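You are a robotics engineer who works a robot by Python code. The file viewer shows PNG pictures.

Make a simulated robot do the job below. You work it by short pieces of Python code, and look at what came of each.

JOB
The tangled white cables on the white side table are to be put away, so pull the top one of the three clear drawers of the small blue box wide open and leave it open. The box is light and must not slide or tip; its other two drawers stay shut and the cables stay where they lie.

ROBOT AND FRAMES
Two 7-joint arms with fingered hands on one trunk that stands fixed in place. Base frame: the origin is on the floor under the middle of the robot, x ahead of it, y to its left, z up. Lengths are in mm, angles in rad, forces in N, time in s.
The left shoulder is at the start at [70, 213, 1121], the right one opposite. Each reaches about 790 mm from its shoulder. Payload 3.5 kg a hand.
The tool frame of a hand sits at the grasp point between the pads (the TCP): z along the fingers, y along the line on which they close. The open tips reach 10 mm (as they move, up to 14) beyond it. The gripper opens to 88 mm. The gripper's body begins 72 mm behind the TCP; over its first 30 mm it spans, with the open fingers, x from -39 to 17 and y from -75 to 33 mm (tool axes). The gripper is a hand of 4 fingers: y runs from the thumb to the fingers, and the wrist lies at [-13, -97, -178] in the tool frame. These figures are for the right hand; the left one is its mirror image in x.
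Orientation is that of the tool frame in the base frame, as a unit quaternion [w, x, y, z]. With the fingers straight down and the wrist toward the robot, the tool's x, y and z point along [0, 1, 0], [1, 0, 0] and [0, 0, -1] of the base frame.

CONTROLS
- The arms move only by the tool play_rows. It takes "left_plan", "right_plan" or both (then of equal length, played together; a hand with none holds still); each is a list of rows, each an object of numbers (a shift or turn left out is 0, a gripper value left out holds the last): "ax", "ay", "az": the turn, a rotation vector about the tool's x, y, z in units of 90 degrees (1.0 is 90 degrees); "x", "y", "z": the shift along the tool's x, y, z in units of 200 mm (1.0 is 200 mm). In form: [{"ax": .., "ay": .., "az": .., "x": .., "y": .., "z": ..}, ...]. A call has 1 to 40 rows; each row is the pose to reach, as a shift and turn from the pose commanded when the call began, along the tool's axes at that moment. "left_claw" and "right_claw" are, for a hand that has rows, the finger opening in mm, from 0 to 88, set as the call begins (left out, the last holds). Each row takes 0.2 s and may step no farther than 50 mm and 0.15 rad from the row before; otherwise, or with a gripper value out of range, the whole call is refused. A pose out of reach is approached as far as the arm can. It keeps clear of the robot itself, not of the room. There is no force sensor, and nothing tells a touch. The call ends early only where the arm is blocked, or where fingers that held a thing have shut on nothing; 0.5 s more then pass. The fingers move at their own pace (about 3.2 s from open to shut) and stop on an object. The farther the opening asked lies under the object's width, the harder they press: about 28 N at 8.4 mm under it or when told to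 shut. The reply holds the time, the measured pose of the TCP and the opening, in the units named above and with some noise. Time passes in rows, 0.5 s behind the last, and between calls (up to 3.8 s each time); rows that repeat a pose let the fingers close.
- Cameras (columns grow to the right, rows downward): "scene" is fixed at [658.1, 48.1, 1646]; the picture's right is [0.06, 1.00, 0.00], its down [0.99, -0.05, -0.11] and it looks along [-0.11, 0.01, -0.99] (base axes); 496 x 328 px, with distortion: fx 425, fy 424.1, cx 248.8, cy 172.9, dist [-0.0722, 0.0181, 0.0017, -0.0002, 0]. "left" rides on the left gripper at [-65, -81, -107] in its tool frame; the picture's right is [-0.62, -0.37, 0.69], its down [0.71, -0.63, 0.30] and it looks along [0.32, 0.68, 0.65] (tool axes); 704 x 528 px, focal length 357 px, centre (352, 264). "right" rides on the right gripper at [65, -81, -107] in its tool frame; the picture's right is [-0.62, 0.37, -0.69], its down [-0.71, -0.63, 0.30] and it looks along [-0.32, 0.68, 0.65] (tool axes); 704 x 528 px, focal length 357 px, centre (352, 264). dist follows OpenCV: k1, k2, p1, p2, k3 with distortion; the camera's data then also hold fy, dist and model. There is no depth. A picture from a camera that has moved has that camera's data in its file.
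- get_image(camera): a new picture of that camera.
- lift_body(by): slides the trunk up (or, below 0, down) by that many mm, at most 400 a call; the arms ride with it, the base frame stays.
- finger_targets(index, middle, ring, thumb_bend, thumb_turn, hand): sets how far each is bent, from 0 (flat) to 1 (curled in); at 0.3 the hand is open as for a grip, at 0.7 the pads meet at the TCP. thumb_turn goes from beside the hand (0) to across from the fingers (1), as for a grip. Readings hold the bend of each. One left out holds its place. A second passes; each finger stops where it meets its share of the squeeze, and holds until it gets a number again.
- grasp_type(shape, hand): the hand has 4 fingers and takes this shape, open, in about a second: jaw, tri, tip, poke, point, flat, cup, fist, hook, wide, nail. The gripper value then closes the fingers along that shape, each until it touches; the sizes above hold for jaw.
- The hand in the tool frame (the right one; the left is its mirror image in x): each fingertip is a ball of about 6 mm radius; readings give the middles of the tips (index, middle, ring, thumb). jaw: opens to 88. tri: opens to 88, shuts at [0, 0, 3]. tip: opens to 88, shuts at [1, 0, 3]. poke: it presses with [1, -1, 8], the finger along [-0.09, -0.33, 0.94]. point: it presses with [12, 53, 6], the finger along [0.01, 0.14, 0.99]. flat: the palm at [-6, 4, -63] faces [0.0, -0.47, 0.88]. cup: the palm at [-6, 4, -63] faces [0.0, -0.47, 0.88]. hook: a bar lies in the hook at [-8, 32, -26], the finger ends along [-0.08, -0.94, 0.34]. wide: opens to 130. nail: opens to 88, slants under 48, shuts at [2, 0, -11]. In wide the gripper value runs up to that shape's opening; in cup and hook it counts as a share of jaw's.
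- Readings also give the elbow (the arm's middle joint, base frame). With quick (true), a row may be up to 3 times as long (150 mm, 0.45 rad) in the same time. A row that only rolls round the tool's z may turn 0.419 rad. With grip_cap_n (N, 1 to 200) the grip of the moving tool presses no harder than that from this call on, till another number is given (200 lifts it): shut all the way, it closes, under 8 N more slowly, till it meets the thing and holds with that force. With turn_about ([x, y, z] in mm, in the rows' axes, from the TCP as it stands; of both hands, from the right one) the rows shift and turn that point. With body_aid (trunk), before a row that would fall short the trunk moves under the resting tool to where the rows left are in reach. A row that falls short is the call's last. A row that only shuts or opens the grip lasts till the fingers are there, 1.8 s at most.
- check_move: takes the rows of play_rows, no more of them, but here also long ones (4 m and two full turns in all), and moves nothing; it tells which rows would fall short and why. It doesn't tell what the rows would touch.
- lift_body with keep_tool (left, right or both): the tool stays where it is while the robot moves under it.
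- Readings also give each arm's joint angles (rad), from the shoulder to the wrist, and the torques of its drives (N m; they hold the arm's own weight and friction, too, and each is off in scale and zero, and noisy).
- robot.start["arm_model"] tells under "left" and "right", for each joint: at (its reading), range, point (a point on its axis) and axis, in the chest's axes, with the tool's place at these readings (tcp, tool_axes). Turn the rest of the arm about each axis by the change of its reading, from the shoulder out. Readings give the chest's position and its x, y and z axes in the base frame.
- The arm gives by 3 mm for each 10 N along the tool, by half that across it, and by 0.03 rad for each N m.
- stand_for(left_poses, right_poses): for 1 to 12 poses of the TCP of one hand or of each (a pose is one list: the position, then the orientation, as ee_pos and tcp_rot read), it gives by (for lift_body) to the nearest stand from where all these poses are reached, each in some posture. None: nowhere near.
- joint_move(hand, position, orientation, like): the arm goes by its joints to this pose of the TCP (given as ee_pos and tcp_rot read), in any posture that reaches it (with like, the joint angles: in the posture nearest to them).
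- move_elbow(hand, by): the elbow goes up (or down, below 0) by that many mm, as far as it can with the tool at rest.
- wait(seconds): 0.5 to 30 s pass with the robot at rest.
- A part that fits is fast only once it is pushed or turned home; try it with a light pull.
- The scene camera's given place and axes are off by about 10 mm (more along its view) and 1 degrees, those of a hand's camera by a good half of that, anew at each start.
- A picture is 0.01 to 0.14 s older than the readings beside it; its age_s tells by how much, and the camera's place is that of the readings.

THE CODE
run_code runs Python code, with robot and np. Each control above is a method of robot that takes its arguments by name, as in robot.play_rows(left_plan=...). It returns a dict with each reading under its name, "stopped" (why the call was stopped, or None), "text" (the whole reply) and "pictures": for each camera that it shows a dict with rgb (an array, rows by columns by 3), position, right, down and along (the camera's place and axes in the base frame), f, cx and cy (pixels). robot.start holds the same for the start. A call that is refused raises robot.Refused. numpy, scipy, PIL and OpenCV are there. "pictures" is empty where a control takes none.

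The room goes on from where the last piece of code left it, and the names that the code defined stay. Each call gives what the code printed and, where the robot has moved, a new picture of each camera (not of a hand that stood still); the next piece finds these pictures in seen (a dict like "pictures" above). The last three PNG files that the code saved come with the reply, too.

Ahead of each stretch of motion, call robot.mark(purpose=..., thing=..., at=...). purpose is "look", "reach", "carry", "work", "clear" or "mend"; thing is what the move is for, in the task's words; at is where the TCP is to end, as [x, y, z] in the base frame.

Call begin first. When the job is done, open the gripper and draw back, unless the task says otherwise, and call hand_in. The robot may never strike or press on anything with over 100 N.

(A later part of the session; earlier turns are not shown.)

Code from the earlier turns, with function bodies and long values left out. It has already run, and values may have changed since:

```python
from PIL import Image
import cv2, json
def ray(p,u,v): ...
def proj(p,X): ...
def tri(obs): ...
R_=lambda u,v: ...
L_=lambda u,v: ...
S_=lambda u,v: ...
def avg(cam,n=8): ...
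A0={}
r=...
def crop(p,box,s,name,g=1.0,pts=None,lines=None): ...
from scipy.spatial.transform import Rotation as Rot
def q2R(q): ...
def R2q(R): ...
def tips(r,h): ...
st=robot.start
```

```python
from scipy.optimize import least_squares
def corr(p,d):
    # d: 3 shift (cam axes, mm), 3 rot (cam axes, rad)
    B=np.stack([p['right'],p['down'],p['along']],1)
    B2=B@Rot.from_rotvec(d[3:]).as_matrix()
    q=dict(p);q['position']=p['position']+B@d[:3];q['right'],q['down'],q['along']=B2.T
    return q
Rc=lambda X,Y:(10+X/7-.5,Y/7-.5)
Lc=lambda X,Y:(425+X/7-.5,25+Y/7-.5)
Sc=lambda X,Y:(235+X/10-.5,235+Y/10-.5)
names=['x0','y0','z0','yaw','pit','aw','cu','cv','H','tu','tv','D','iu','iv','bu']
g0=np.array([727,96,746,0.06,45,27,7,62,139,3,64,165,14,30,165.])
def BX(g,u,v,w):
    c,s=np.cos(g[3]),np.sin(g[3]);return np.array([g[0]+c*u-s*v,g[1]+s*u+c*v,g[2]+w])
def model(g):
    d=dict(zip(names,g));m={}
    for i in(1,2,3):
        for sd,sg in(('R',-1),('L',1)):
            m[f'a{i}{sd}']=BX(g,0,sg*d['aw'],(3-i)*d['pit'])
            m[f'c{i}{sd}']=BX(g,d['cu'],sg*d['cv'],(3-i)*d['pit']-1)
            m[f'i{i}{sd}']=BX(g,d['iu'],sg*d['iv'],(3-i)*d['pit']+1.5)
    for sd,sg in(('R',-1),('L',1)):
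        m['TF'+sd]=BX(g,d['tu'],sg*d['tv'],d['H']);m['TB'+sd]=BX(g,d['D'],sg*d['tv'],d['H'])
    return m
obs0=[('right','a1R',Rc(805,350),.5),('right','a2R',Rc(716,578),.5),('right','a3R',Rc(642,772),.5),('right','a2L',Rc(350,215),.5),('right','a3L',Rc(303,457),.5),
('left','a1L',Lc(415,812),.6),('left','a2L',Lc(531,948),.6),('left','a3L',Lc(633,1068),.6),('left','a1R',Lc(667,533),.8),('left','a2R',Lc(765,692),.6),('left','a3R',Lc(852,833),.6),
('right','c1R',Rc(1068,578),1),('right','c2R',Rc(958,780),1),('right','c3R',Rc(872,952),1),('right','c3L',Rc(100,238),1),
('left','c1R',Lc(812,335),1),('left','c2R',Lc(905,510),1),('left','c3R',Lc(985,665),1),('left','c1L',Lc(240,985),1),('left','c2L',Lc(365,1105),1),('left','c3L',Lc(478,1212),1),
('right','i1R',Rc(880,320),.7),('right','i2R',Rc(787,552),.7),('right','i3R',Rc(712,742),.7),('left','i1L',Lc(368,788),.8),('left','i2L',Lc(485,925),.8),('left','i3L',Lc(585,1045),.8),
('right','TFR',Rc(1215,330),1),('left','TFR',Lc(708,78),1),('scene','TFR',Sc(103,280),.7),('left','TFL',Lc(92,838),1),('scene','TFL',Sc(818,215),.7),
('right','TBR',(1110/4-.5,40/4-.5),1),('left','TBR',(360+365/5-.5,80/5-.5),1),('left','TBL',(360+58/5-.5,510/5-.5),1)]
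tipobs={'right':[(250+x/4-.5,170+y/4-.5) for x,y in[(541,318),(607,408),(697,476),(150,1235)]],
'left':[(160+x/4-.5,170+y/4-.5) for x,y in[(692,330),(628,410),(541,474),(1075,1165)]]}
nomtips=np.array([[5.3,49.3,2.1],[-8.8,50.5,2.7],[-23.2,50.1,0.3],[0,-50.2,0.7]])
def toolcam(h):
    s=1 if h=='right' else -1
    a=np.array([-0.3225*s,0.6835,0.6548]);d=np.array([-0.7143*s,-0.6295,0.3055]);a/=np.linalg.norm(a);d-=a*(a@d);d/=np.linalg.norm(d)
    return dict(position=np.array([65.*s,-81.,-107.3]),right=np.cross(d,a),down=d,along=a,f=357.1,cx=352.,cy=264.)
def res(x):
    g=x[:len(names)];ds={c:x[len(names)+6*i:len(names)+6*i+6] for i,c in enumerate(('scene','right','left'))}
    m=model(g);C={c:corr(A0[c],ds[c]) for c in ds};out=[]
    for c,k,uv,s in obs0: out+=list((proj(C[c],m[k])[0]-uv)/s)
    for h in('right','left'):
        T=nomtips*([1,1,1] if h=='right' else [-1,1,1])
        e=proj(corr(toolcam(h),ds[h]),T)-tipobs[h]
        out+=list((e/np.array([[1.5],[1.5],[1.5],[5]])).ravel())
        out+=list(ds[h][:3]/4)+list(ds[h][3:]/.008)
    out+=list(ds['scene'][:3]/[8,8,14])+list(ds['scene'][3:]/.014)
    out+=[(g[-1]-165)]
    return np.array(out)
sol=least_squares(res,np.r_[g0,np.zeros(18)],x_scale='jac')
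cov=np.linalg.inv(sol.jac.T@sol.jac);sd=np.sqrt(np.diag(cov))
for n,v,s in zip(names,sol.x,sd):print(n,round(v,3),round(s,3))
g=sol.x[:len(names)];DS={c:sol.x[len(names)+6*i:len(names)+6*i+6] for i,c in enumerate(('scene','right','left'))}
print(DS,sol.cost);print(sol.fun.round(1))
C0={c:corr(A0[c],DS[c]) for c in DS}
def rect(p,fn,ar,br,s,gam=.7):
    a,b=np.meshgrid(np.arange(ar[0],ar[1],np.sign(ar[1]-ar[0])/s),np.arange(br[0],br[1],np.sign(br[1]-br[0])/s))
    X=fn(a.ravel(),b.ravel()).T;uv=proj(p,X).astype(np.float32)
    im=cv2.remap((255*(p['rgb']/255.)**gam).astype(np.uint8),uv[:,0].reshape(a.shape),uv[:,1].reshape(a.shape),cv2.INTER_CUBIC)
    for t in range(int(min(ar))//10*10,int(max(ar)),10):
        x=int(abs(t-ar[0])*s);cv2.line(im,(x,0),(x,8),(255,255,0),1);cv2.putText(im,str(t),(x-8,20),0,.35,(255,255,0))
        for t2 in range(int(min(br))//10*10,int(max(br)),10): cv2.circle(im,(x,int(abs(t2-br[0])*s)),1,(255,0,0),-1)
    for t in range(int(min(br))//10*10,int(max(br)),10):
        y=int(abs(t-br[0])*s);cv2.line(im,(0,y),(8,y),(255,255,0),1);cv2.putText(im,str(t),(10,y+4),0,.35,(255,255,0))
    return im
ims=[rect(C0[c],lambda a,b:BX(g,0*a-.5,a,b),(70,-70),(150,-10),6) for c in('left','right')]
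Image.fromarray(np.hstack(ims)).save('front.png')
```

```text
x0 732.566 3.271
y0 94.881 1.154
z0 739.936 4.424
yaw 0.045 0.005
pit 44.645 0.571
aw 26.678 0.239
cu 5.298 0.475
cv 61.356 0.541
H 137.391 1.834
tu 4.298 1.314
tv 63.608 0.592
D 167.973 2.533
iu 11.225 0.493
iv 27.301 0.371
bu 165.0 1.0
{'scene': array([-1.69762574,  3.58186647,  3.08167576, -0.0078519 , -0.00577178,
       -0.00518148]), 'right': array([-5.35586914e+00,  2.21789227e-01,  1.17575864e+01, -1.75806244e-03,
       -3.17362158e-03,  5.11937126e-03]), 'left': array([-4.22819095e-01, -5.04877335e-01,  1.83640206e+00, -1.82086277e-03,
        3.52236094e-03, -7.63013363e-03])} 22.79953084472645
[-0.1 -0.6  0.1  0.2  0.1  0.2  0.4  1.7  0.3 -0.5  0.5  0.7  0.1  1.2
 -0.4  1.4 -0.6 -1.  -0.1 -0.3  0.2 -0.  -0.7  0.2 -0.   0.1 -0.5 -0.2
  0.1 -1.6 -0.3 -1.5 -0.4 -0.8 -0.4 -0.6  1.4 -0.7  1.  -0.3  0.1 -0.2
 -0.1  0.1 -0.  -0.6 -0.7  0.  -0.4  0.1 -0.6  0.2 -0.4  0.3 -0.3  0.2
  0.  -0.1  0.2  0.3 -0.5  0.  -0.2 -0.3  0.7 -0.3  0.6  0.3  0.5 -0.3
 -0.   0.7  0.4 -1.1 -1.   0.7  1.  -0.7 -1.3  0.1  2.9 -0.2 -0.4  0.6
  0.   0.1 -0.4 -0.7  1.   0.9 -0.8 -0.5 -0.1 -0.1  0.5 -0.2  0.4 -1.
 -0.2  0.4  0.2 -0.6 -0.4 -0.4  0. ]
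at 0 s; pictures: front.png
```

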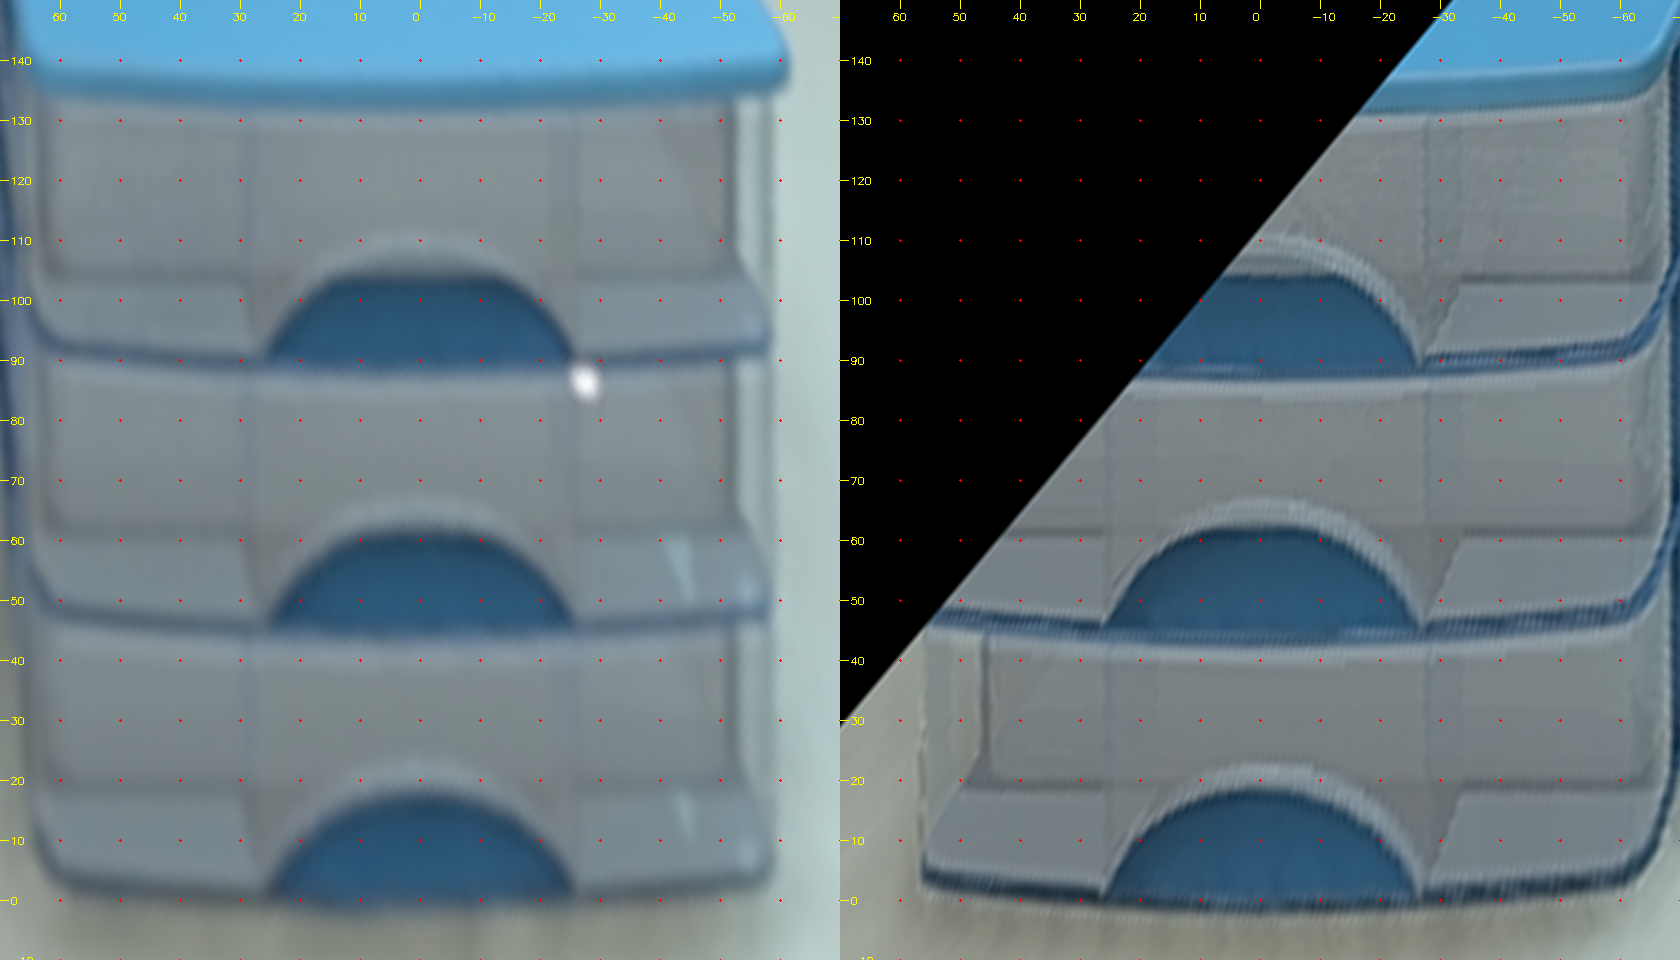

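```python
def onplane(p,u,v,n,c):
    o,d=ray(p,u,v);n=np.array(n,float);return o+d*(c-n@o)/(n@d)
zt=738
for uv in[(279,158),(264,185),(309,192),(285,213),(300,209),(284,190),(275,135),(197,230),(352,260),(205,160),(335,158)]:
    print(uv,onplane(C0['scene'],*uv,[0,0,1],zt).round())
ls=[np.array([[x,y,z] for x,y in[(590+40*np.cos(t),127+40*np.sin(t)) for t in np.linspace(0,6.29,30)]]) for z in(738,778)]
crop(C0['left'],(520,170,704,300),7,'l.png',.8,lines=ls)
crop(C0['scene'],(250,145,330,225),10,'s.png',.8,lines=ls)
tcR=corr(toolcam('right'),DS['right']);tcL=corr(toolcam('left'),DS['left'])
for xs in(10,12,14,16):
    print(xs,[onplane(tcR,250+x/4-.5,170+y/4-.5,[1,0,0],xs).round(1) for x,y in[(577,258),(707,213)]],[onplane(tcL,160+x/4-.5,170+y/4-.5,[1,0,0],-xs).round(1) for x,y in[(665,279),(552,238)]])
AM=robot.start['arm_model']
def fk(h,q,full=False):
    m=AM[h];R=np.eye(3);t=np.zeros(3);pts=[]
    for i in range(7):
        p=np.array(m['point'][i]);a=np.array(m['axis'][i]);a=a/np.linalg.norm(a)
        pts.append(R@p+t)
        Ri=Rot.from_rotvec(a*(q[i]-m['at'][i])).as_matrix()
        t=t+R@(p-Ri@p);R=R@Ri
    out=(R@np.array(m['tcp'])+t,R@np.array(m['tool_axes']).T)
    return out+(np.array(pts),) if full else out
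for h in AM:
    p=np.array(AM[h]['point']);print(h,np.linalg.norm(np.diff(p,axis=0),axis=1).round(),np.linalg.norm(p[5]-p[3]),np.linalg.norm(p[3]-p[1]))
```

```text
(279, 158) [536. 113. 738.]
(264, 185) [592.  77. 738.]
(309, 192) [612. 173. 738.]
(285, 213) [654. 119. 738.]
(300, 209) [647. 151. 738.]
(284, 190) [605. 119. 738.]
(275, 135) [485. 107. 738.]
(197, 230) [681. -69. 738.]
(352, 260) [760. 254. 738.]
(205, 160) [532. -46. 738.]
(335, 158) [542. 233. 738.]
10 [array([10. , 51. , -6.4]), array([ 10. ,  47.1, -25.4])] [array([-10. ,  49.4,  -6.3]), array([-10. ,  45.9, -24.7])]
12 [array([12. , 46.4, -9.7]), array([ 12. ,  42.6, -28. ])] [array([-12. ,  44.7, -10. ]), array([-12. ,  41.3, -27.7])]
14 [array([ 14. ,  41.7, -13. ]), array([ 14. ,  38.1, -30.6])] [array([-14. ,  39.9, -13.7]), array([-14. ,  36.7, -30.7])]
16 [array([ 16. ,  37.1, -16.3]), array([ 16. ,  33.6, -33.2])] [array([-16. ,  35.2, -17.3]), array([-16. ,  32.2, -33.7])]
left [ 68.  88. 209. 223.  72.  55.] 273.14265503578895 296.4941314764931
right [ 68.  89. 209. 223.  72.  55.] 283.9256416740129 296.5797363273493
at 0 s; pictures: l.png, s.png
```

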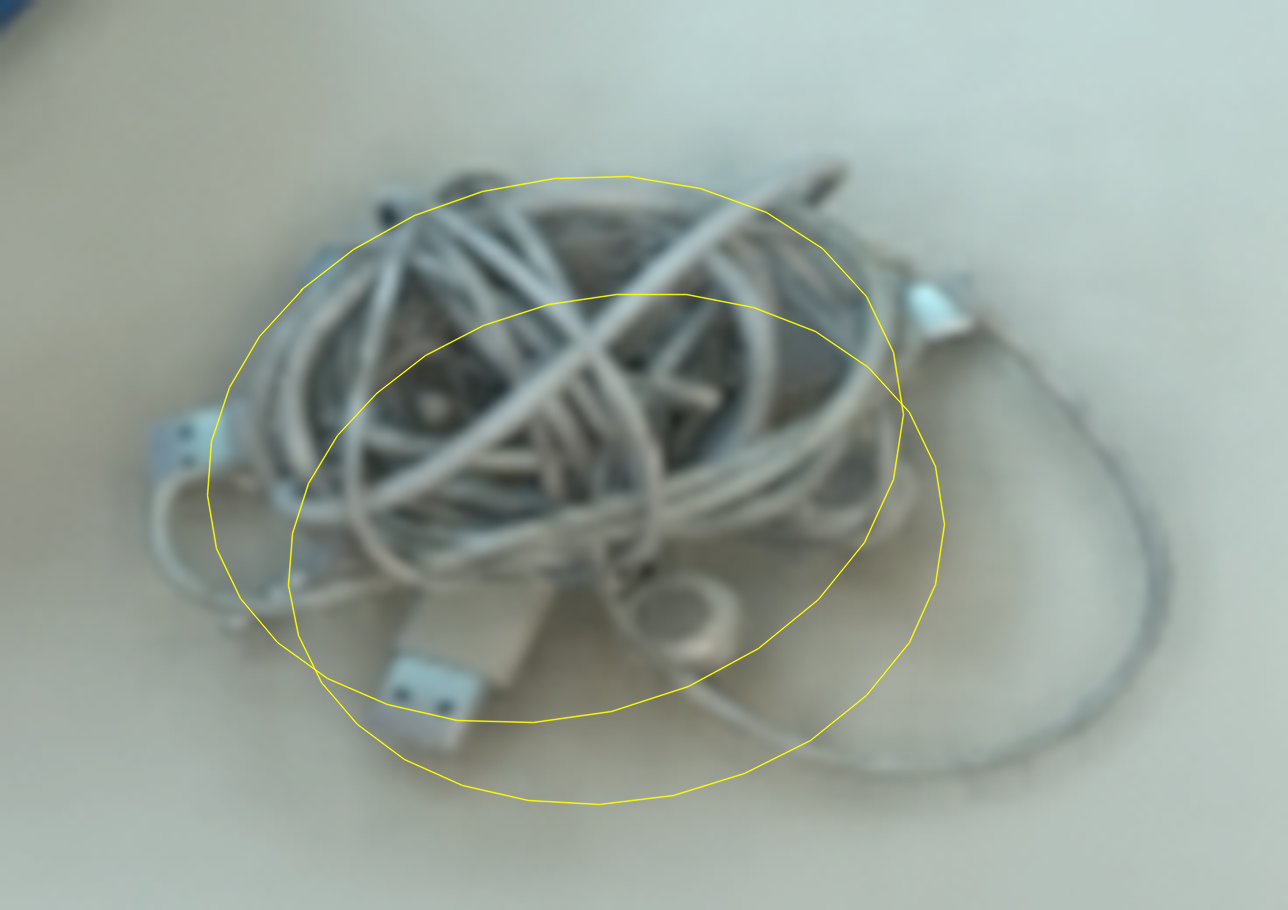

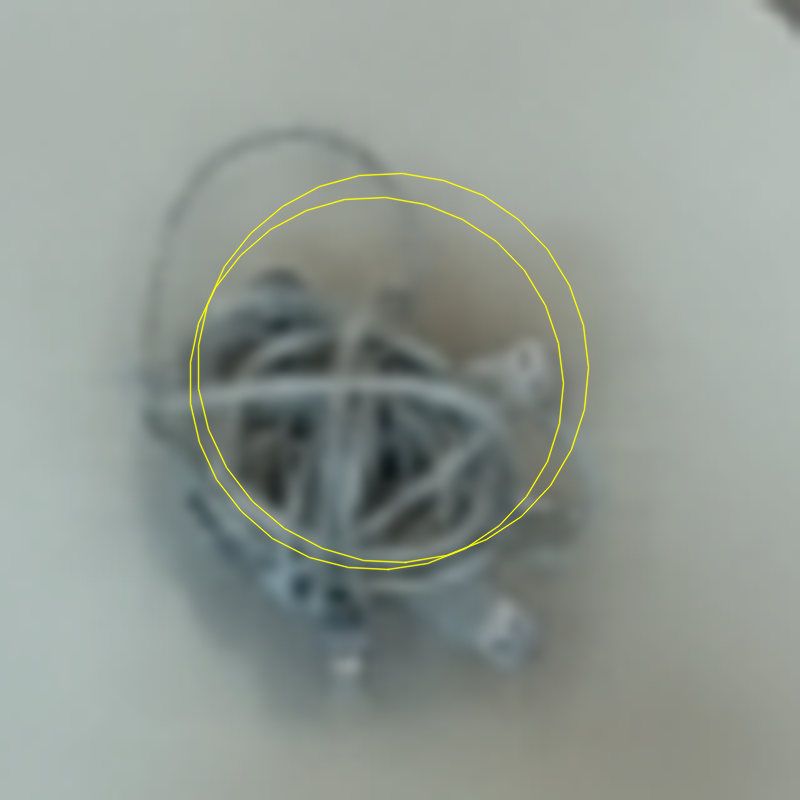

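```python
for l,s in[((590,340),(345,383)),((830,180),(150,410)),((430,700),(530,365)),((190,440),(505,635)),((365,495),(485,435)),((390,212),(345,610))]:
    print(tri([(C0['left'],520+l[0]/7-.5,170+l[1]/7-.5),(C0['scene'],250+s[0]/10-.5,145+s[1]/10-.5)]))
def ik(h,pos,R,zc,q0,w=0.02):
    lo,hi=np.array(AM[h]['range']).T
    tgt=np.array(pos)-[4,0.7,zc-2]
    def f(q):
        p,Rq=fk(h,q)
        return np.r_[(p-tgt)/10,Rot.from_matrix(Rq@R.T).as_rotvec()*20,w*(q-q0)]
    s=least_squares(f,np.clip(q0,lo+.031,hi-.031),bounds=(lo+.03,hi-.03))
    return s.x,np.linalg.norm(s.fun[:3])*10,np.linalg.norm(s.fun[3:6])/20
Rz=lambda a:Rot.from_euler('z',a,degrees=True).as_matrix()
def palmup(phi,yaw,roll=0):
    c,s=np.cos(np.radians(phi)),np.sin(np.radians(phi))
    M=np.array([[0,c,s],[-1,0,0],[0,-s,c]])
    return Rz(yaw)@Rot.from_euler('x',roll,degrees=True).as_matrix()@M
def palmdown(pitch,yaw):
    M=np.array([[0,1,0],[1,0,0],[0,0,-1.]])
    return Rz(yaw)@Rot.from_euler('y',-pitch,degrees=True).as_matrix()@M
rng=np.random.default_rng(0)
def best(h,pos,R,zc,n=6):
    lo,hi=np.array(AM[h]['range']).T;out=[]
    for i in range(n):
        q0=np.array(AM[h]['at']) if i==0 else rng.uniform(lo,hi)
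        q,e,er=ik(h,pos,R,zc,q0)
        out.append((round(e+er*200,0),i,q))
    out.sort(key=lambda o:o[:2]);e,i,q=out[0]
    return e,q.round(2),(fk(h,q,True)[2][3]+[4,0,zc]).round()
import time;t0=time.time()
for h,sx in(('right',1),('left',-1)):
  for zc in(1121,1020,940):
    for yaw in((3,20) if h=='right' else (3,-15)):
        R=palmup(60,yaw)
        for pull in(0,130):
            pos=np.array([738-pull,95,846])-R@[5*sx,28,8]
            print(h,zc,yaw,pull,*best(h,pos,R,zc,4))
print(time.time()-t0)
```

```text
(array([592.59849164, 114.78542764, 785.39719348]), [array([-2.4,  0.8]), array([-0.8, -0.4])])
(array([595.32545714,  77.10584676, 766.28794169]), [array([-0.6,  0.2]), array([-0.2, -0.1])])
(array([587.54346575, 158.86668943, 739.5548902 ]), [array([-1.2,  0.4]), array([-0.5, -0.2])])
(array([644.90769746, 150.3543162 , 739.93632619]), [array([-0.6,  0.2]), array([-0.3, -0.1])])
(array([603.96681703, 144.74303758, 770.19531076]), [array([-1.3,  0.5]), array([-0.6, -0.2])])
(array([637.43081334, 112.40220469, 766.13857722]), [array([-3.4,  1.4]), array([-1.5, -0.6])])
right 1121 3 0 14.0 [ 1.14 -0.37  1.05  0.38 -0.15  0.76  1.94] [306. -83. 997.]
right 1121 3 130 0.0 [ 1.13 -0.17  0.98  1.12 -0.83  1.3   1.34] [ 324. -141.  985.]
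right 1121 20 0 0.0 [ 0.98 -0.17  1.6   0.56 -0.44  0.31  1.19] [ 309. -135.  963.]
right 1121 20 130 0.0 [ 0.99  0.1   1.24  1.34 -0.87  0.82  1.  ] [ 313. -215.  951.]
right 1020 3 0 0.0 [ 1.21 -0.21  1.49  0.75 -0.36  0.9   1.35] [ 334. -123.  919.]
right 1020 3 130 0.0 [ 1.37 -0.06  1.12  1.45 -0.65  1.47  1.37] [ 356. -168.  951.]
right 1020 20 0 0.0 [ 1.21  0.04  1.54  1.03 -0.28  0.63  1.3 ] [ 347. -195.  915.]
right 1020 20 130 0.0 [ 1.27  0.17  1.23  1.64 -0.71  1.08  1.12] [ 351. -237.  925.]
right 940 3 0 0.0 [ 1.32 -0.14  1.64  0.95 -0.26  1.01  1.27] [ 350. -143.  870.]
right 940 3 130 0.0 [ 1.43 -0.    1.34  1.58 -0.55  1.53  1.24] [ 362. -184.  894.]
right 940 20 0 0.0 [ 1.35  0.09  1.63  1.19 -0.08  0.74  1.39] [ 360. -212.  877.]
right 940 20 130 0.0 [ 1.34  0.24  1.48  1.78 -0.38  1.18  1.22] [ 356. -255.  872.]
left 1121 3 0 0.0 [ 1.55 -0.37  0.07  0.99  0.64  0.8  -2.68] [ 344.  103. 1087.]
left 1121 3 130 0.0 [ 1.59 -0.37  0.37  1.5   1.44  1.12 -2.06] [ 343.   96. 1101.]
left 1121 -15 0 0.0 [ 0.99  0.41  1.56  1.13 -0.49  0.4   1.22] [306. 303. 966.]
left 1121 -15 130 0.0 [ 1.    0.61  1.21  1.7  -0.97  0.69  0.97] [283. 359. 975.]
left 1020 3 0 0.0 [ 1.9  -0.37  0.16  1.3   0.65  0.76 -2.64] [ 338.  101. 1082.]
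left 1020 3 130 0.0 [ 1.96 -0.37  0.47  1.81  1.42  0.99 -2.02] [ 330.   93. 1100.]
left 1020 -15 0 0.0 [ 1.27  0.55  1.44  1.43 -0.32  0.62  1.4 ] [325. 342. 938.]
left 1020 -15 130 0.0 [ 1.32  0.7   1.12  1.98 -0.85  0.92  1.05] [302. 383. 949.]
left 940 3 0 0.0 [ 2.14 -0.37  0.19  1.43  0.59  0.66 -2.65] [ 316.  100. 1064.]
left 940 3 130 0.0 [ 2.3  -0.37  0.5   1.97  1.19  0.85 -2.15] [ 289.   92. 1102.]
left 940 -15 0 0.0 [ 1.46  0.61  1.46  1.56 -0.08  0.69  1.56] [328. 356. 910.]
left 940 -15 130 0.0 [ 1.6   0.78  1.16  2.13 -0.4   1.05  1.43] [299. 402. 937.]
7.389108180999756
at 0 s; pictures: none, as the robot has not moved
```

```python
for zc in(1121,1060,1000):
  for pitch in(0,12):
    for yaw in(-15,-30,-45):
        R=palmdown(pitch,yaw)
        pos=np.array([785,122,884])-R@[9,78,-10]
        q,e,er=ik('left',pos,R,zc,np.array(AM['left']['at']))
        print(zc,pitch,yaw,round(e,1),round(er,3),q.round(2),'cam',(pos+R@[-65,-81,-107]).round(),'wrist',(pos+R@[13,-97,-178]).round())
for phi in(65,75,85):
  for zc in(1060,1000):
    R=palmup(phi,20)
    for pull in(0,130):
        pos=np.array([738-pull,95,846])-R@[5,6,3]
        q,e,er=ik('right',pos,R,zc,np.array([1.21,0.04,1.54,1.03,-0.28,0.63,1.3]))
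        print(phi,zc,pull,round(e,1),q.round(2),'cam',(pos+R@[65,-81,-107]).round(),'wrist',(pos+R@[-13,-97,-178]).round())
```

```text
1121 0 -15 0.0 0.0 [ 1.83  0.14  0.63  0.89  0.4  -0.29 -0.68] cam [612.  92. 981.] wrist [ 617.  171. 1052.]
1121 0 -30 0.0 0.0 [ 1.77  0.19  0.6   0.74  0.23 -0.52 -0.91] cam [610. 137. 981.] wrist [ 635.  213. 1052.]
1121 0 -45 3.3 0.016 [ 1.54  0.11  0.54  0.2  -0.   -0.95 -1.02] cam [620. 182. 981.] wrist [ 664.  249. 1052.]
1121 12 -15 0.0 0.0 [ 1.82  0.26  0.66  1.12  0.24  0.06 -0.71] cam [596.  96. 946.] wrist [ 587.  179. 1012.]
1121 12 -30 0.0 0.0 [ 1.75  0.34  0.68  0.96  0.06 -0.22 -0.98] cam [596. 146. 946.] wrist [ 609.  229. 1012.]
1121 12 -45 0.0 0.0 [ 1.56  0.29  0.78  0.52 -0.02 -0.68 -1.21] cam [608. 194. 946.] wrist [ 642.  271. 1012.]
1060 0 -15 0.0 0.0 [ 1.95  0.15  0.63  0.92  0.46 -0.38 -0.68] cam [612.  92. 981.] wrist [ 617.  171. 1052.]
1060 0 -30 0.0 0.0 [ 1.89  0.19  0.59  0.78  0.28 -0.59 -0.9 ] cam [610. 137. 981.] wrist [ 635.  213. 1052.]
1060 0 -45 1.3 0.006 [ 1.64  0.11  0.51  0.2  -0.   -1.04 -0.96] cam [620. 182. 981.] wrist [ 664.  249. 1052.]
1060 12 -15 0.0 0.0 [ 1.95  0.29  0.69  1.18  0.32 -0.01 -0.7 ] cam [596.  96. 946.] wrist [ 587.  179. 1012.]
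1060 12 -30 0.0 0.0 [ 1.89  0.36  0.69  1.03  0.15 -0.27 -0.97] cam [596. 146. 946.] wrist [ 609.  229. 1012.]
1060 12 -45 0.0 0.0 [ 1.73  0.33  0.74  0.66  0.03 -0.68 -1.17] cam [608. 194. 946.] wrist [ 642.  271. 1012.]
1000 0 -15 0.0 0.0 [ 2.06  0.12  0.61  0.88  0.5  -0.5  -0.66] cam [612.  92. 981.] wrist [ 617.  171. 1052.]
1000 0 -30 0.0 0.0 [ 1.99  0.17  0.56  0.74  0.31 -0.71 -0.86] cam [610. 137. 981.] wrist [ 635.  213. 1052.]
1000 0 -45 2.4 0.012 [ 1.74  0.1   0.48  0.2  -0.   -1.13 -0.91] cam [620. 182. 981.] wrist [ 664.  249. 1052.]
1000 12 -15 0.0 0.0 [ 2.07  0.29  0.71  1.18  0.4  -0.1  -0.69] cam [596.  96. 946.] wrist [ 587.  179. 1012.]
1000 12 -30 0.0 0.0 [ 2.    0.36  0.7   1.04  0.22 -0.35 -0.94] cam [596. 146. 946.] wrist [ 609.  229. 1012.]
1000 12 -45 0.0 0.0 [ 1.85  0.33  0.72  0.68  0.08 -0.75 -1.13] cam [608. 194. 946.] wrist [ 642.  271. 1012.]
65 1060 0 0.0 [ 1.15 -0.08  1.54  0.78 -0.22  0.5   1.35] cam [630.  -8. 878.] wrist [537.  41. 863.]
65 1060 130 0.0 [ 1.14  0.15  1.32  1.5  -0.57  0.98  1.17] cam [500.  -8. 878.] wrist [407.  41. 863.]
65 1000 0 0.0 [ 1.24  0.    1.64  0.97 -0.1   0.62  1.34] cam [630.  -8. 878.] wrist [537.  41. 863.]
65 1000 130 0.0 [ 1.22  0.2   1.45  1.63 -0.39  1.08  1.21] cam [500.  -8. 878.] wrist [407.  41. 863.]
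75 1060 0 0.0 [ 1.19 -0.05  1.7   0.85  0.08  0.58  1.36] cam [638.  -5. 902.] wrist [543.  43. 899.]
75 1060 130 0.0 [ 1.09  0.19  1.6   1.58 -0.12  1.06  1.28] cam [508.  -5. 902.] wrist [413.  43. 899.]
75 1000 0 0.0 [ 1.26 -0.01  1.81  0.98  0.22  0.68  1.37] cam [638.  -5. 902.] wrist [543.  43. 899.]
75 1000 130 0.0 [1.06 0.18 1.84 1.67 0.08 1.15 1.25] cam [508.  -5. 902.] wrist [413.  43. 899.]
85 1060 0 0.0 [ 1.24 -0.1   1.87  0.78  0.37  0.62  1.37] cam [648.  -1. 923.] wrist [554.  47. 933.]
85 1060 130 0.0 [0.94 0.12 1.98 1.57 0.3  1.15 1.27] cam [518.  -1. 923.] wrist [424.  47. 933.]
85 1000 0 0.0 [ 1.32 -0.08  1.98  0.85  0.52  0.7   1.41] cam [648.  -1. 923.] wrist [554.  47. 933.]
85 1000 130 0.0 [0.85 0.01 2.26 1.63 0.34 1.3  1.02] cam [518.  -1. 923.] wrist [424.  47. 933.]
at 0 s; pictures: none, as the robot has not moved
```

```python
robot.mark(purpose='reach',thing='top drawer of the blue box',at=[690,80,850])
r=robot.lift_body(by=-70)
r=robot.finger_targets(index=0.75,middle=1,ring=1,thumb_bend=0.0,thumb_turn=0.0,hand='right')
r=robot.grasp_type(shape='flat',hand='left')
print(r['text'])
```

```text
clock: 4.3
left_ee_pos: [503.4, 249.6, 977.3]
left_tcp_rot: [0.0, 0.707, 0.707, 0.0]
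left_grip_width: 0.0
left_shape: flat
left_bend: [0.04, 0.02, 0.02, 0.32, 0.08]
left_fingertips: [[-9.1, 75.6, -15.2], [8.8, 87.4, -13.8], [27.0, 80.0, -18.0], [-40.3, 44.3, -38.2]]
left_joint angles: [2.702, 0.75, 0.658, 2.016, 0.918, -0.089, -0.438]
left_joint torques: [10.04, -4.03, 4.74, -3.6, -0.38, 0.45, 0.02]
left_elbow: [186.7, 399.5, 1248.5]
right_ee_pos: [551.4, -153.2, 946.8]
right_tcp_rot: [-0.001, 0.707, 0.707, -0.001]
right_grip_width: 102.2
right_shape: fingers
right_bend: [0.75, 0.99, 0.94, 0.04, 0.0]
right_fingertips: [[3.7, -3.0, -3.3], [-8.3, -7.5, -47.6], [-21.0, -14.7, -43.8], [89.9, -37.1, -74.8]]
right_joint angles: [2.566, 0.323, 0.579, 1.866, 0.654, -0.098, -0.154]
right_joint torques: [15.81, -0.61, 3.47, -3.37, -0.16, 0.51, 0.01]
right_elbow: [247.6, -294.2, 1277.2]
trunk travel left (down, up): [-614.0, 226.0]
chest position: [4.2, 0.4, 1051.7]
chest axes: [[1.0, 0.0, -0.0029], [0.0, 1.0, -0.0005], [0.0029, 0.0005, 1.0]]
at 4 s; pictures: scene, right, left
```

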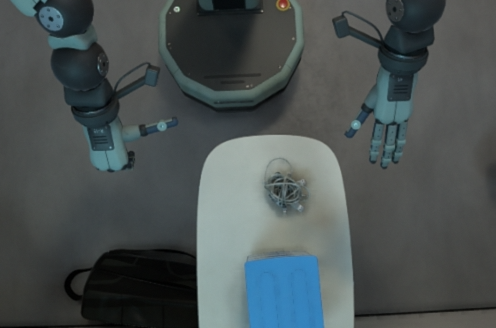

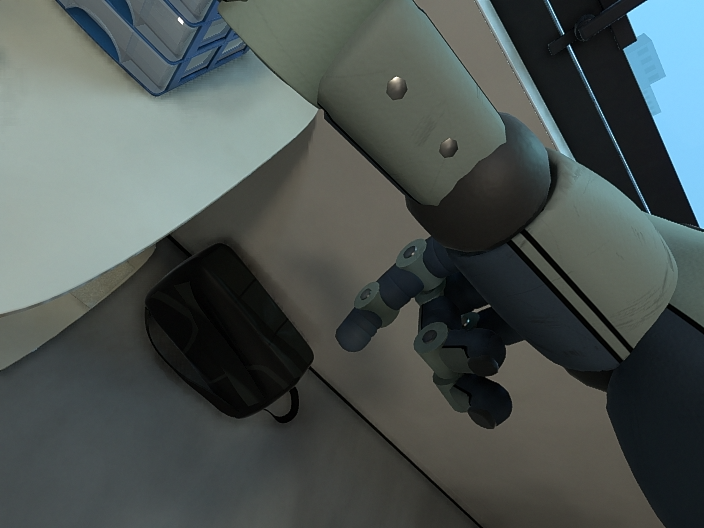

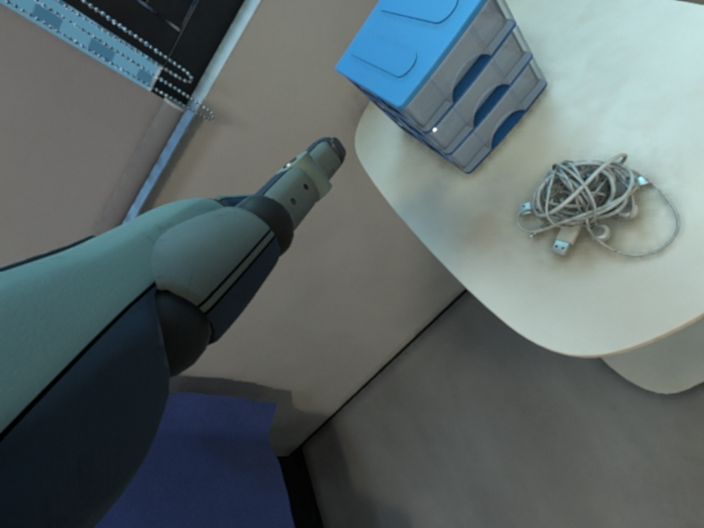

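```python
r1=r
A1={c:avg(c,5)[0] for c in('right','left','scene')}
tr=dict(tcR);tr['rgb']=A1['right']['rgb']
crop(tr,(320,220,540,440),6,'r.png',.5,pts=np.array(r1['right_fingertips']))
C1={c:corr(A1[c],DS[c]) for c in DS}
mp=np.array(list(model(g).values()))
crop(C1['left'],(380,0,560,180),7,'l.png',.7,pts=mp)
crop(C1['right'],(40,0,220,110),7,'r2.png',.7,pts=mp)
for h in('left','right'):
    R=q2R(r1[h+'_tcp_rot']);p=A1[h]
    print(h,R.T@(p['position']-r1[h+'_ee_pos']),R.T@p['right'],R.T@p['down'],R.T@p['along'])
```

```text
left [ -66.3  -81.6 -107.8] [-0.6198 -0.3699  0.692 ] [ 0.7146 -0.6306  0.303 ] [0.3242 0.6823 0.6552]
right [  64.9         -82.50405522 -107.36703811] [-0.6183      0.368137   -0.69444418] [-0.7157     -0.62904345  0.30368068] [-0.325       0.6847479   0.65226556]
at 4 s; pictures: r.png, l.png, r2.png
```

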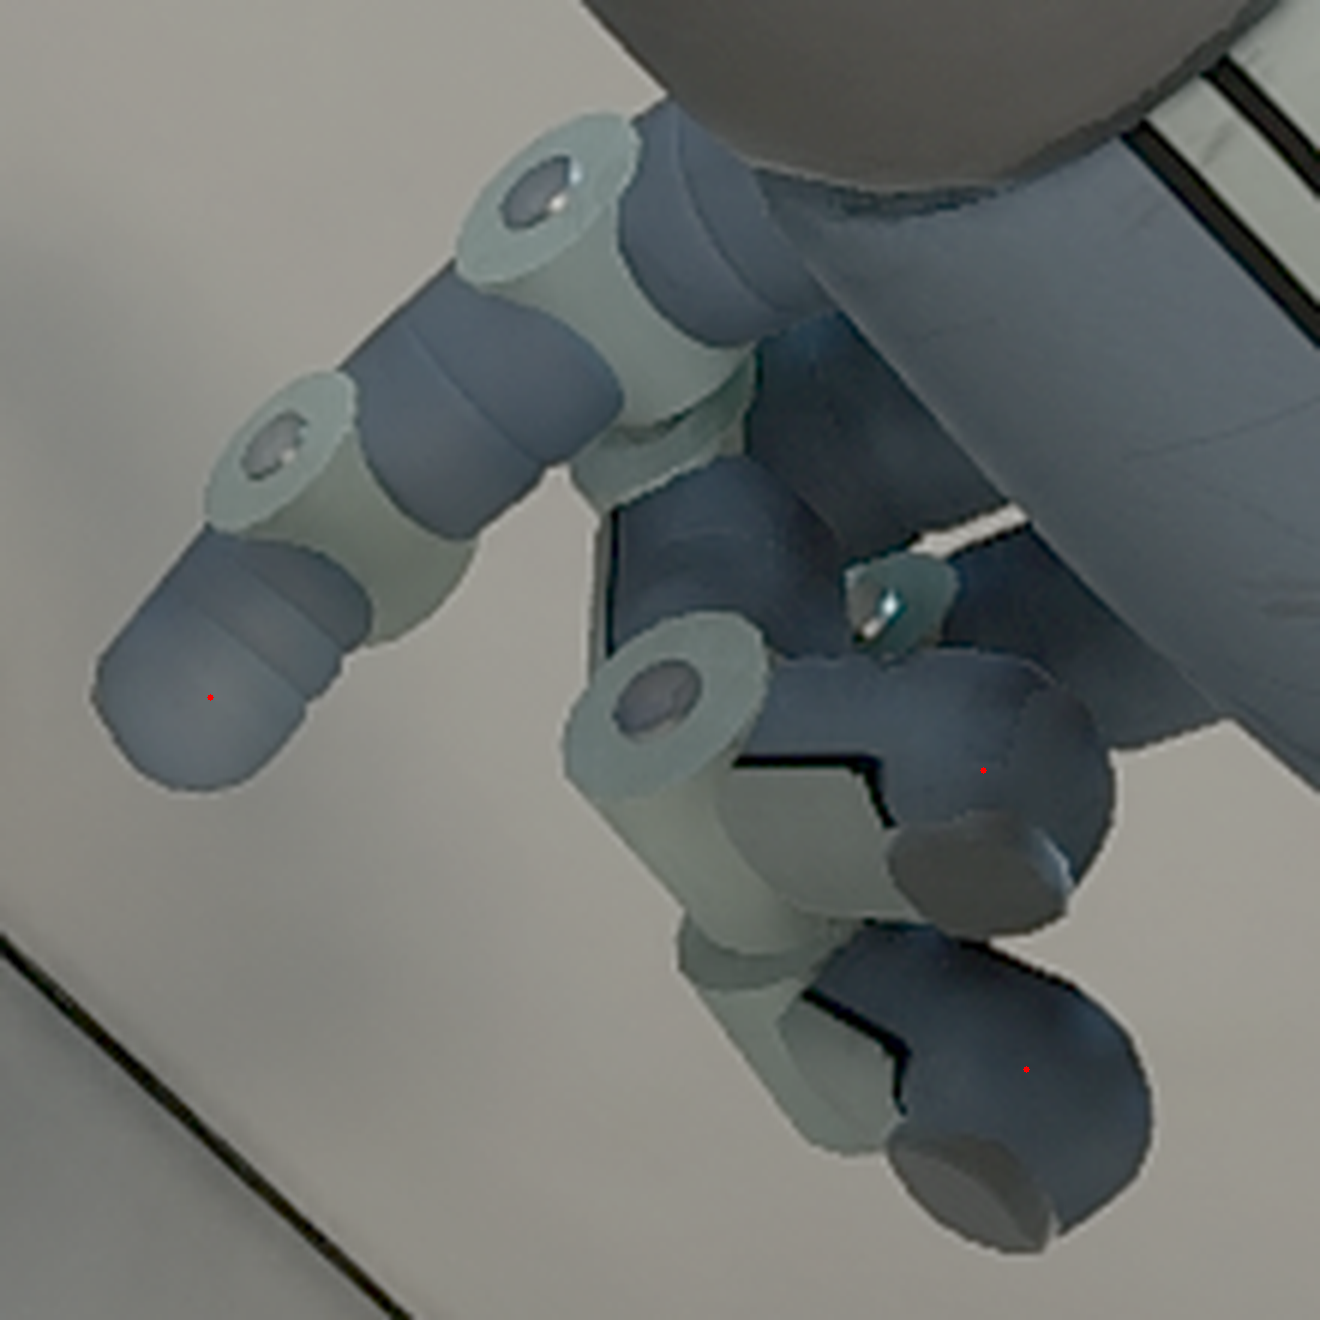

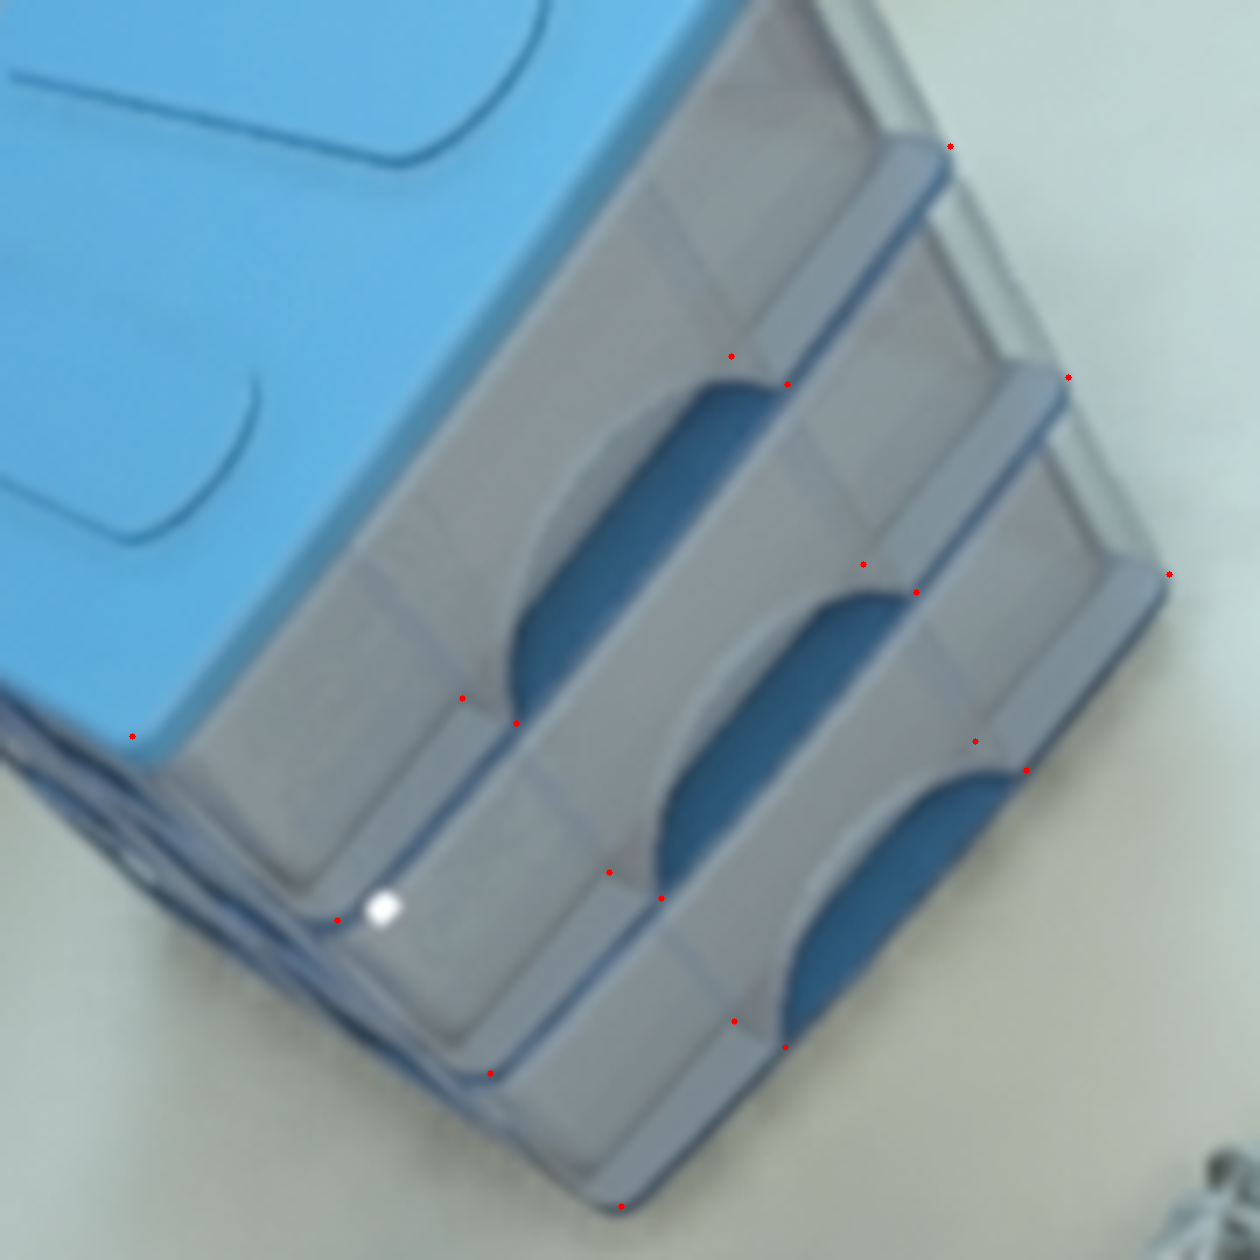

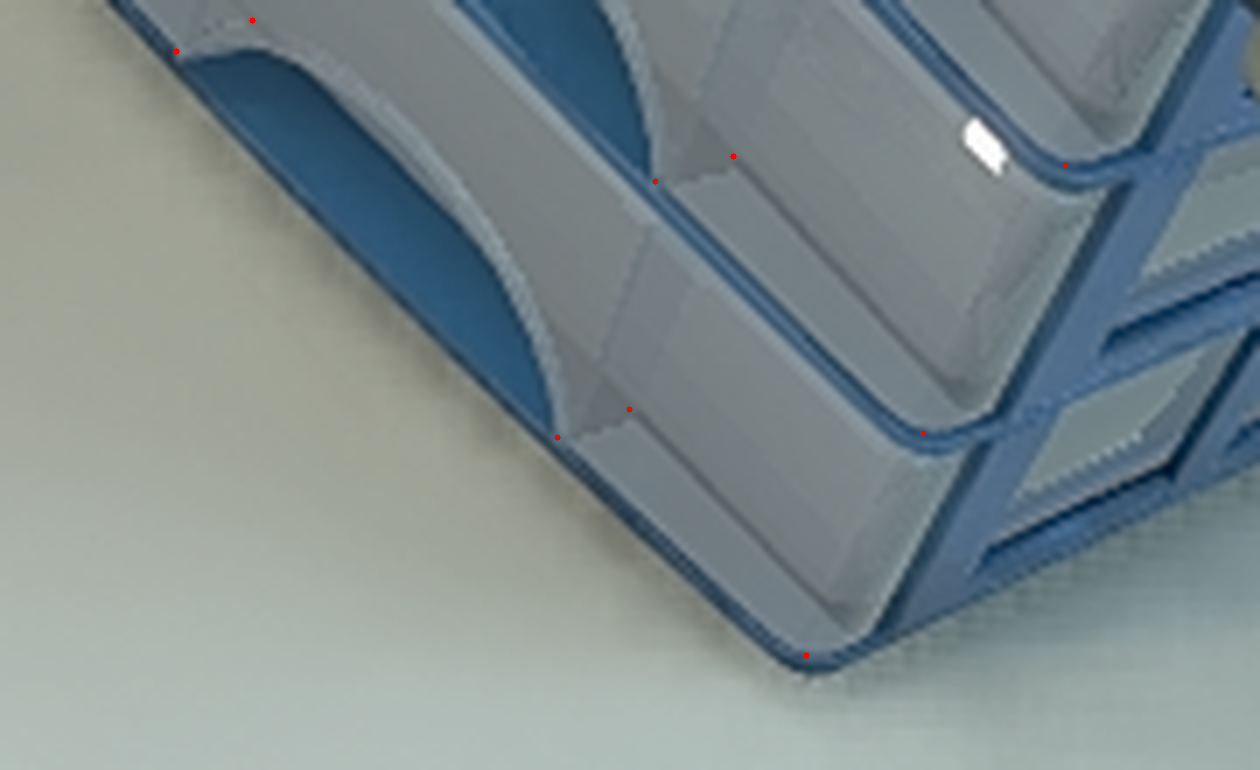

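```python
for xs in(10,11,12,13,14,15):
    print(xs,[onplane(tcR,320+x/6-.5,220+y/6-.5,[1,0,0],xs).round(1) for x,y in[(280,450),(547,198)]],[onplane(tcR,250+x/4-.5,170+y/4-.5,[1,0,0],xs).round(1) for x,y in[(580,262),(710,217)]])
def lastpose(r,h): return np.array(r[h+'_ee_pos']),q2R(r[h+'_tcp_rot'])
CMD={h:lastpose(r1,h) for h in('left','right')}
def rows_from(cmd,poses):
    p0,R0=cmd;out=[]
    for p,R in poses:
        d=R0.T@(p-p0)/200;a=Rot.from_matrix(R0.T@R).as_rotvec()/(np.pi/2)
        out.append(dict(x=float(d[0]),y=float(d[1]),z=float(d[2]),ax=float(a[0]),ay=float(a[1]),az=float(a[2])))
    return out
def slerp(R0,R1,s): return R0@Rot.from_rotvec(s*Rot.from_matrix(R0.T@R1).as_rotvec()).as_matrix()
def steps(cmd,poses):
    P_=[cmd]+list(poses)
    return max(np.linalg.norm(a[0]-b[0]) for a,b in zip(P_,P_[1:])),max(Rot.from_matrix(a[1].T@b[1]).magnitude() for a,b in zip(P_,P_[1:]))
```

```text
10 [array([10. , 10.6, -8.2]), array([ 10. ,  28.1, -23.5])] [array([10. , 49.6, -7.4]), array([ 10. ,  45.9, -26.1])]
11 [array([11. ,  9. , -9.8]), array([ 11. ,  26.2, -24.8])] [array([11. , 47.3, -9. ]), array([ 11. ,  43.6, -27.4])]
12 [array([ 12. ,   7.5, -11.4]), array([ 12. ,  24.3, -26.1])] [array([ 12. ,  45. , -10.6]), array([ 12. ,  41.4, -28.7])]
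13 [array([ 13. ,   5.9, -13. ]), array([ 13. ,  22.4, -27.4])] [array([ 13. ,  42.7, -12.3]), array([ 13. ,  39.2, -30. ])]
14 [array([ 14. ,   4.3, -14.6]), array([ 14. ,  20.5, -28.8])] [array([ 14. ,  40.5, -13.9]), array([ 14. ,  37. , -31.2])]
15 [array([ 15. ,   2.7, -16.2]), array([ 15. ,  18.6, -30.1])] [array([ 15. ,  38.2, -15.5]), array([ 15. ,  34.7, -32.5])]
at 4 s; pictures: none, as the robot has not moved
```

```python
ease=lambda s:0.5-0.5*np.cos(np.pi*np.clip(s,0,1))
RR=palmup(90,22)
tipR=np.array([4.5,3.5,1.5])
pre=BX(g,-38,-8,89.3+12)
pR=pre-RR@tipR
RL=palmdown(0,-30);tipL=np.array([8.8,87.4,-13.8])
pL=BX(g,62,5,138+6+16)-RL@tipL
print(pre,pR,pL)
print('rotvec base',Rot.from_matrix(RR@CMD['right'][1].T).as_rotvec())
qT,e,er=ik('right',pR,RR,1051.7,np.array([1.21,0.04,1.8,1.03,0.3,0.63,1.3]));print(qT.round(2),e,er)
N=34
rv=Rot.from_matrix(RR@CMD['right'][1].T).as_rotvec()
if rv[0]<0: rv=rv*(1-2*np.pi/np.linalg.norm(rv))
PR=[];PL=[]
for i in range(1,N+1):
    s=ease(i/N)
    p0=CMD['right'][0];c=np.array([570,0,900.])
    PR.append(((1-s)**2*p0+2*s*(1-s)*c+s*s*pR,Rot.from_rotvec(rv*s).as_matrix()@CMD['right'][1]))
    p0=CMD['left'][0];c=np.array([690,165,975.])
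    PL.append(((1-s)**2*p0+2*s*(1-s)*c+s*s*pL,slerp(CMD['left'][1],RL,s)))
print(steps(CMD['right'],PR),steps(CMD['left'],PL))
q=np.array(r1['right_joint angles'])
for i,((p,R),(pl,Rl)) in enumerate(zip(PR,PL)):
    q,e,er=ik('right',p,R,1051.7,q)
    if i%3==0: print(i,q.round(2),round(e,1),'tcp',p.round(),'back',(p+R@[-10,35,-65]).round(),'cam',(p+R@[65,-81,-107]).round(),'thumb',(p+R@[90,-37,-75]).round(),'wr',(p+R@[-13,-97,-178]).round(),'Lcam',(pl+Rl@[-65,-81,-107]).round())
c=robot.check_move(left_plan=rows_from(CMD['left'],PL),right_plan=rows_from(CMD['right'],PR));print(c['text'])
```

```text
[694.96732704  85.16886337 841.23631812] [691.89082159  88.77928083 844.73631812] [714.18553552 138.76230607 886.13631812]
rotvec base [ 2.00807734  0.39033069 -2.01376594]
[1.19 0.03 1.97 1.08 0.58 0.79 1.45] 0.0001015631419571456 7.073429401586735e-07
(np.float64(13.744579706197854), 0.13242989589394955) (np.float64(13.197039719432718), 0.024155800020724292)
0 [ 2.55  0.32  0.58  1.85  0.65 -0.11 -0.15] 0.0 tcp [ 551. -153.  947.] back [ 587. -163. 1011.] cam [ 471.  -88. 1054.] thumb [ 515.  -63. 1022.] wr [ 455. -166. 1125.] Lcam [ 423.  184. 1084.]
3 [ 2.53  0.32  0.6   1.84  0.66 -0.11 -0.07] 0.0 tcp [ 553. -143.  944.] back [ 588. -160. 1007.] cam [ 478.  -80. 1056.] thumb [ 523.  -56. 1025.] wr [ 458. -162. 1122.] Lcam [ 434.  180. 1084.]
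6 [ 2.48  0.32  0.65  1.81  0.67 -0.12  0.12] 0.0 tcp [ 556. -123.  937.] back [ 590. -153.  997.] cam [ 492.  -67. 1060.] thumb [ 540.  -45. 1031.] wr [ 462. -153. 1115.] Lcam [ 455.  172. 1083.]
9 [ 2.41  0.33  0.72  1.78  0.68 -0.1   0.38] 0.0 tcp [563. -95. 928.] back [ 591. -142.  979.] cam [ 514.  -53. 1062.] thumb [ 564.  -35. 1035.] wr [ 468. -141. 1102.] Lcam [ 484.  162. 1080.]
12 [ 2.3   0.34  0.8   1.75  0.68 -0.05  0.7 ] 0.0 tcp [574. -62. 916.] back [ 591. -125.  952.] cam [ 539.  -44. 1060.] thumb [ 592.  -32. 1034.] wr [ 474. -125. 1081.] Lcam [ 515.  151. 1074.]
15 [2.17 0.33 0.89 1.71 0.66 0.04 1.04] 0.0 tcp [590. -27. 903.] back [ 589. -100.  920.] cam [ 563.  -40. 1049.] thumb [ 617.  -36. 1022.] wr [ 479. -105. 1054.] Lcam [ 545.  141. 1064.]
18 [2.03 0.3  0.98 1.65 0.65 0.16 1.39] 0.0 tcp [610.   6. 888.] back [589. -66. 886.] cam [ 583.  -40. 1028.] thumb [635. -43. 999.] wr [ 484.  -79. 1023.] Lcam [ 570.  133. 1051.]
21 [1.89 0.24 1.07 1.54 0.63 0.27 1.69] 0.0 tcp [632.  35. 875.] back [594. -26. 856.] cam [ 596.  -38. 1000.] thumb [646. -46. 967.] wr [490. -48. 994.] Lcam [ 589.  127. 1036.]
24 [1.77 0.16 1.15 1.4  0.62 0.36 1.92] 0.0 tcp [655.  58. 863.] back [603.  13. 834.] cam [606. -31. 971.] thumb [651. -42. 934.] wr [500. -17. 971.] Lcam [ 601.  124. 1020.]
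27 [1.67 0.07 1.21 1.25 0.61 0.42 2.08] 0.0 tcp [674.  75. 853.] back [615.  46. 820.] cam [612. -22. 947.] thumb [654. -34. 906.] wr [510.  10. 954.] Lcam [ 608.  123. 1006.]
30 [1.61 0.01 1.26 1.13 0.6  0.44 2.16] 0.0 tcp [687.  85. 847.] back [624.  67. 812.] cam [616. -15. 931.] thumb [655. -26. 888.] wr [519.  28. 945.] Lcam [611. 123. 996.]
33 [ 1.59 -0.01  1.27  1.08  0.59  0.45  2.19] 0.0 tcp [692.  89. 845.] back [628.  74. 810.] cam [617. -12. 926.] thumb [656. -23. 882.] wr [522.  34. 942.] Lcam [612. 123. 993.]
every row is in reach
left fingertips at the last pose, as now bent (base frame): [[775.0, 92.0, 901.0], [793.0, 102.0, 900.0], [796.0, 121.0, 904.0], [731.0, 80.0, 924.0]]
right fingertips at the last pose, as now bent (base frame): [[690.0, 84.0, 848.0], [645.0, 78.0, 853.0], [643.0, 90.0, 861.0], [656.0, -23.0, 882.0]]
at 4 s; pictures: scene
```

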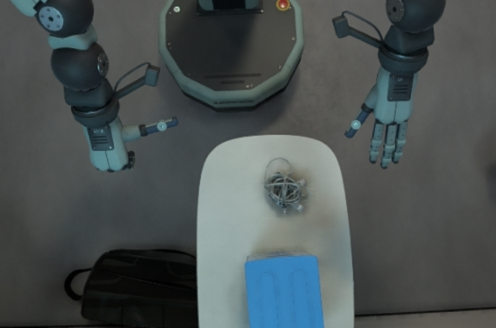

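```python
robot.mark(purpose='reach',thing='top drawer of the blue box',at=[float(v) for v in pR.round()])
r=robot.finger_targets(index=0.715,hand='right')
r=robot.play_rows(left_plan=rows_from(CMD['left'],PL),right_plan=rows_from(CMD['right'],PR))
print(r['text']);r2=r
if not r['stopped']: CMD={'left':PL[-1],'right':PR[-1]}
```

```text
clock: 13.0
left_ee_pos: [714.8, 137.7, 887.1]
left_tcp_rot: [0.002, 0.865, 0.502, 0.0]
left_grip_width: 0.0
left_shape: flat
left_bend: [0.0, 0.0, 0.0, 0.7, 0.0]
left_fingertips: [[-10.7, 79.2, -17.8], [9.4, 89.3, -16.1], [26.8, 81.4, -19.8], [-33.8, 46.7, -38.2]]
left_joint angles: [1.939, 0.176, 0.644, 0.794, 0.358, -0.59, -0.915]
left_joint torques: [18.15, 0.82, 2.57, -4.79, -0.53, 0.1, 0.03]
left_elbow: [352.5, 249.0, 1138.3]
right_ee_pos: [691.4, 87.4, 845.4]
right_tcp_rot: [-0.586, 0.587, -0.393, 0.396]
right_grip_width: 107.9
right_shape: fingers
right_bend: [0.71, 1.0, 1.0, 0.02, 0.0]
right_fingertips: [[5.0, 3.2, 2.4], [-9.0, -6.1, -48.3], [-21.7, -8.0, -51.4], [90.2, -37.4, -74.4]]
right_joint angles: [1.606, -0.005, 1.251, 1.114, 0.59, 0.457, 2.208]
right_joint torques: [21.85, 0.81, 5.76, -0.8, -0.75, 0.43, -0.01]
right_elbow: [366.5, -183.8, 1052.9]
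left joints allow a turn about the tool's z of: [0.349, -1.047]
right joints allow a turn about the tool's z of: [2.618, -1.745]
trunk travel left (down, up): [-614.0, 226.0]
chest position: [4.4, 0.9, 1051.6]
chest axes: [[1.0, 0.0, -0.0044], [0.0, 1.0, -0.0007], [0.0044, 0.0007, 1.0]]
at 13 s; pictures: scene, right, left
```

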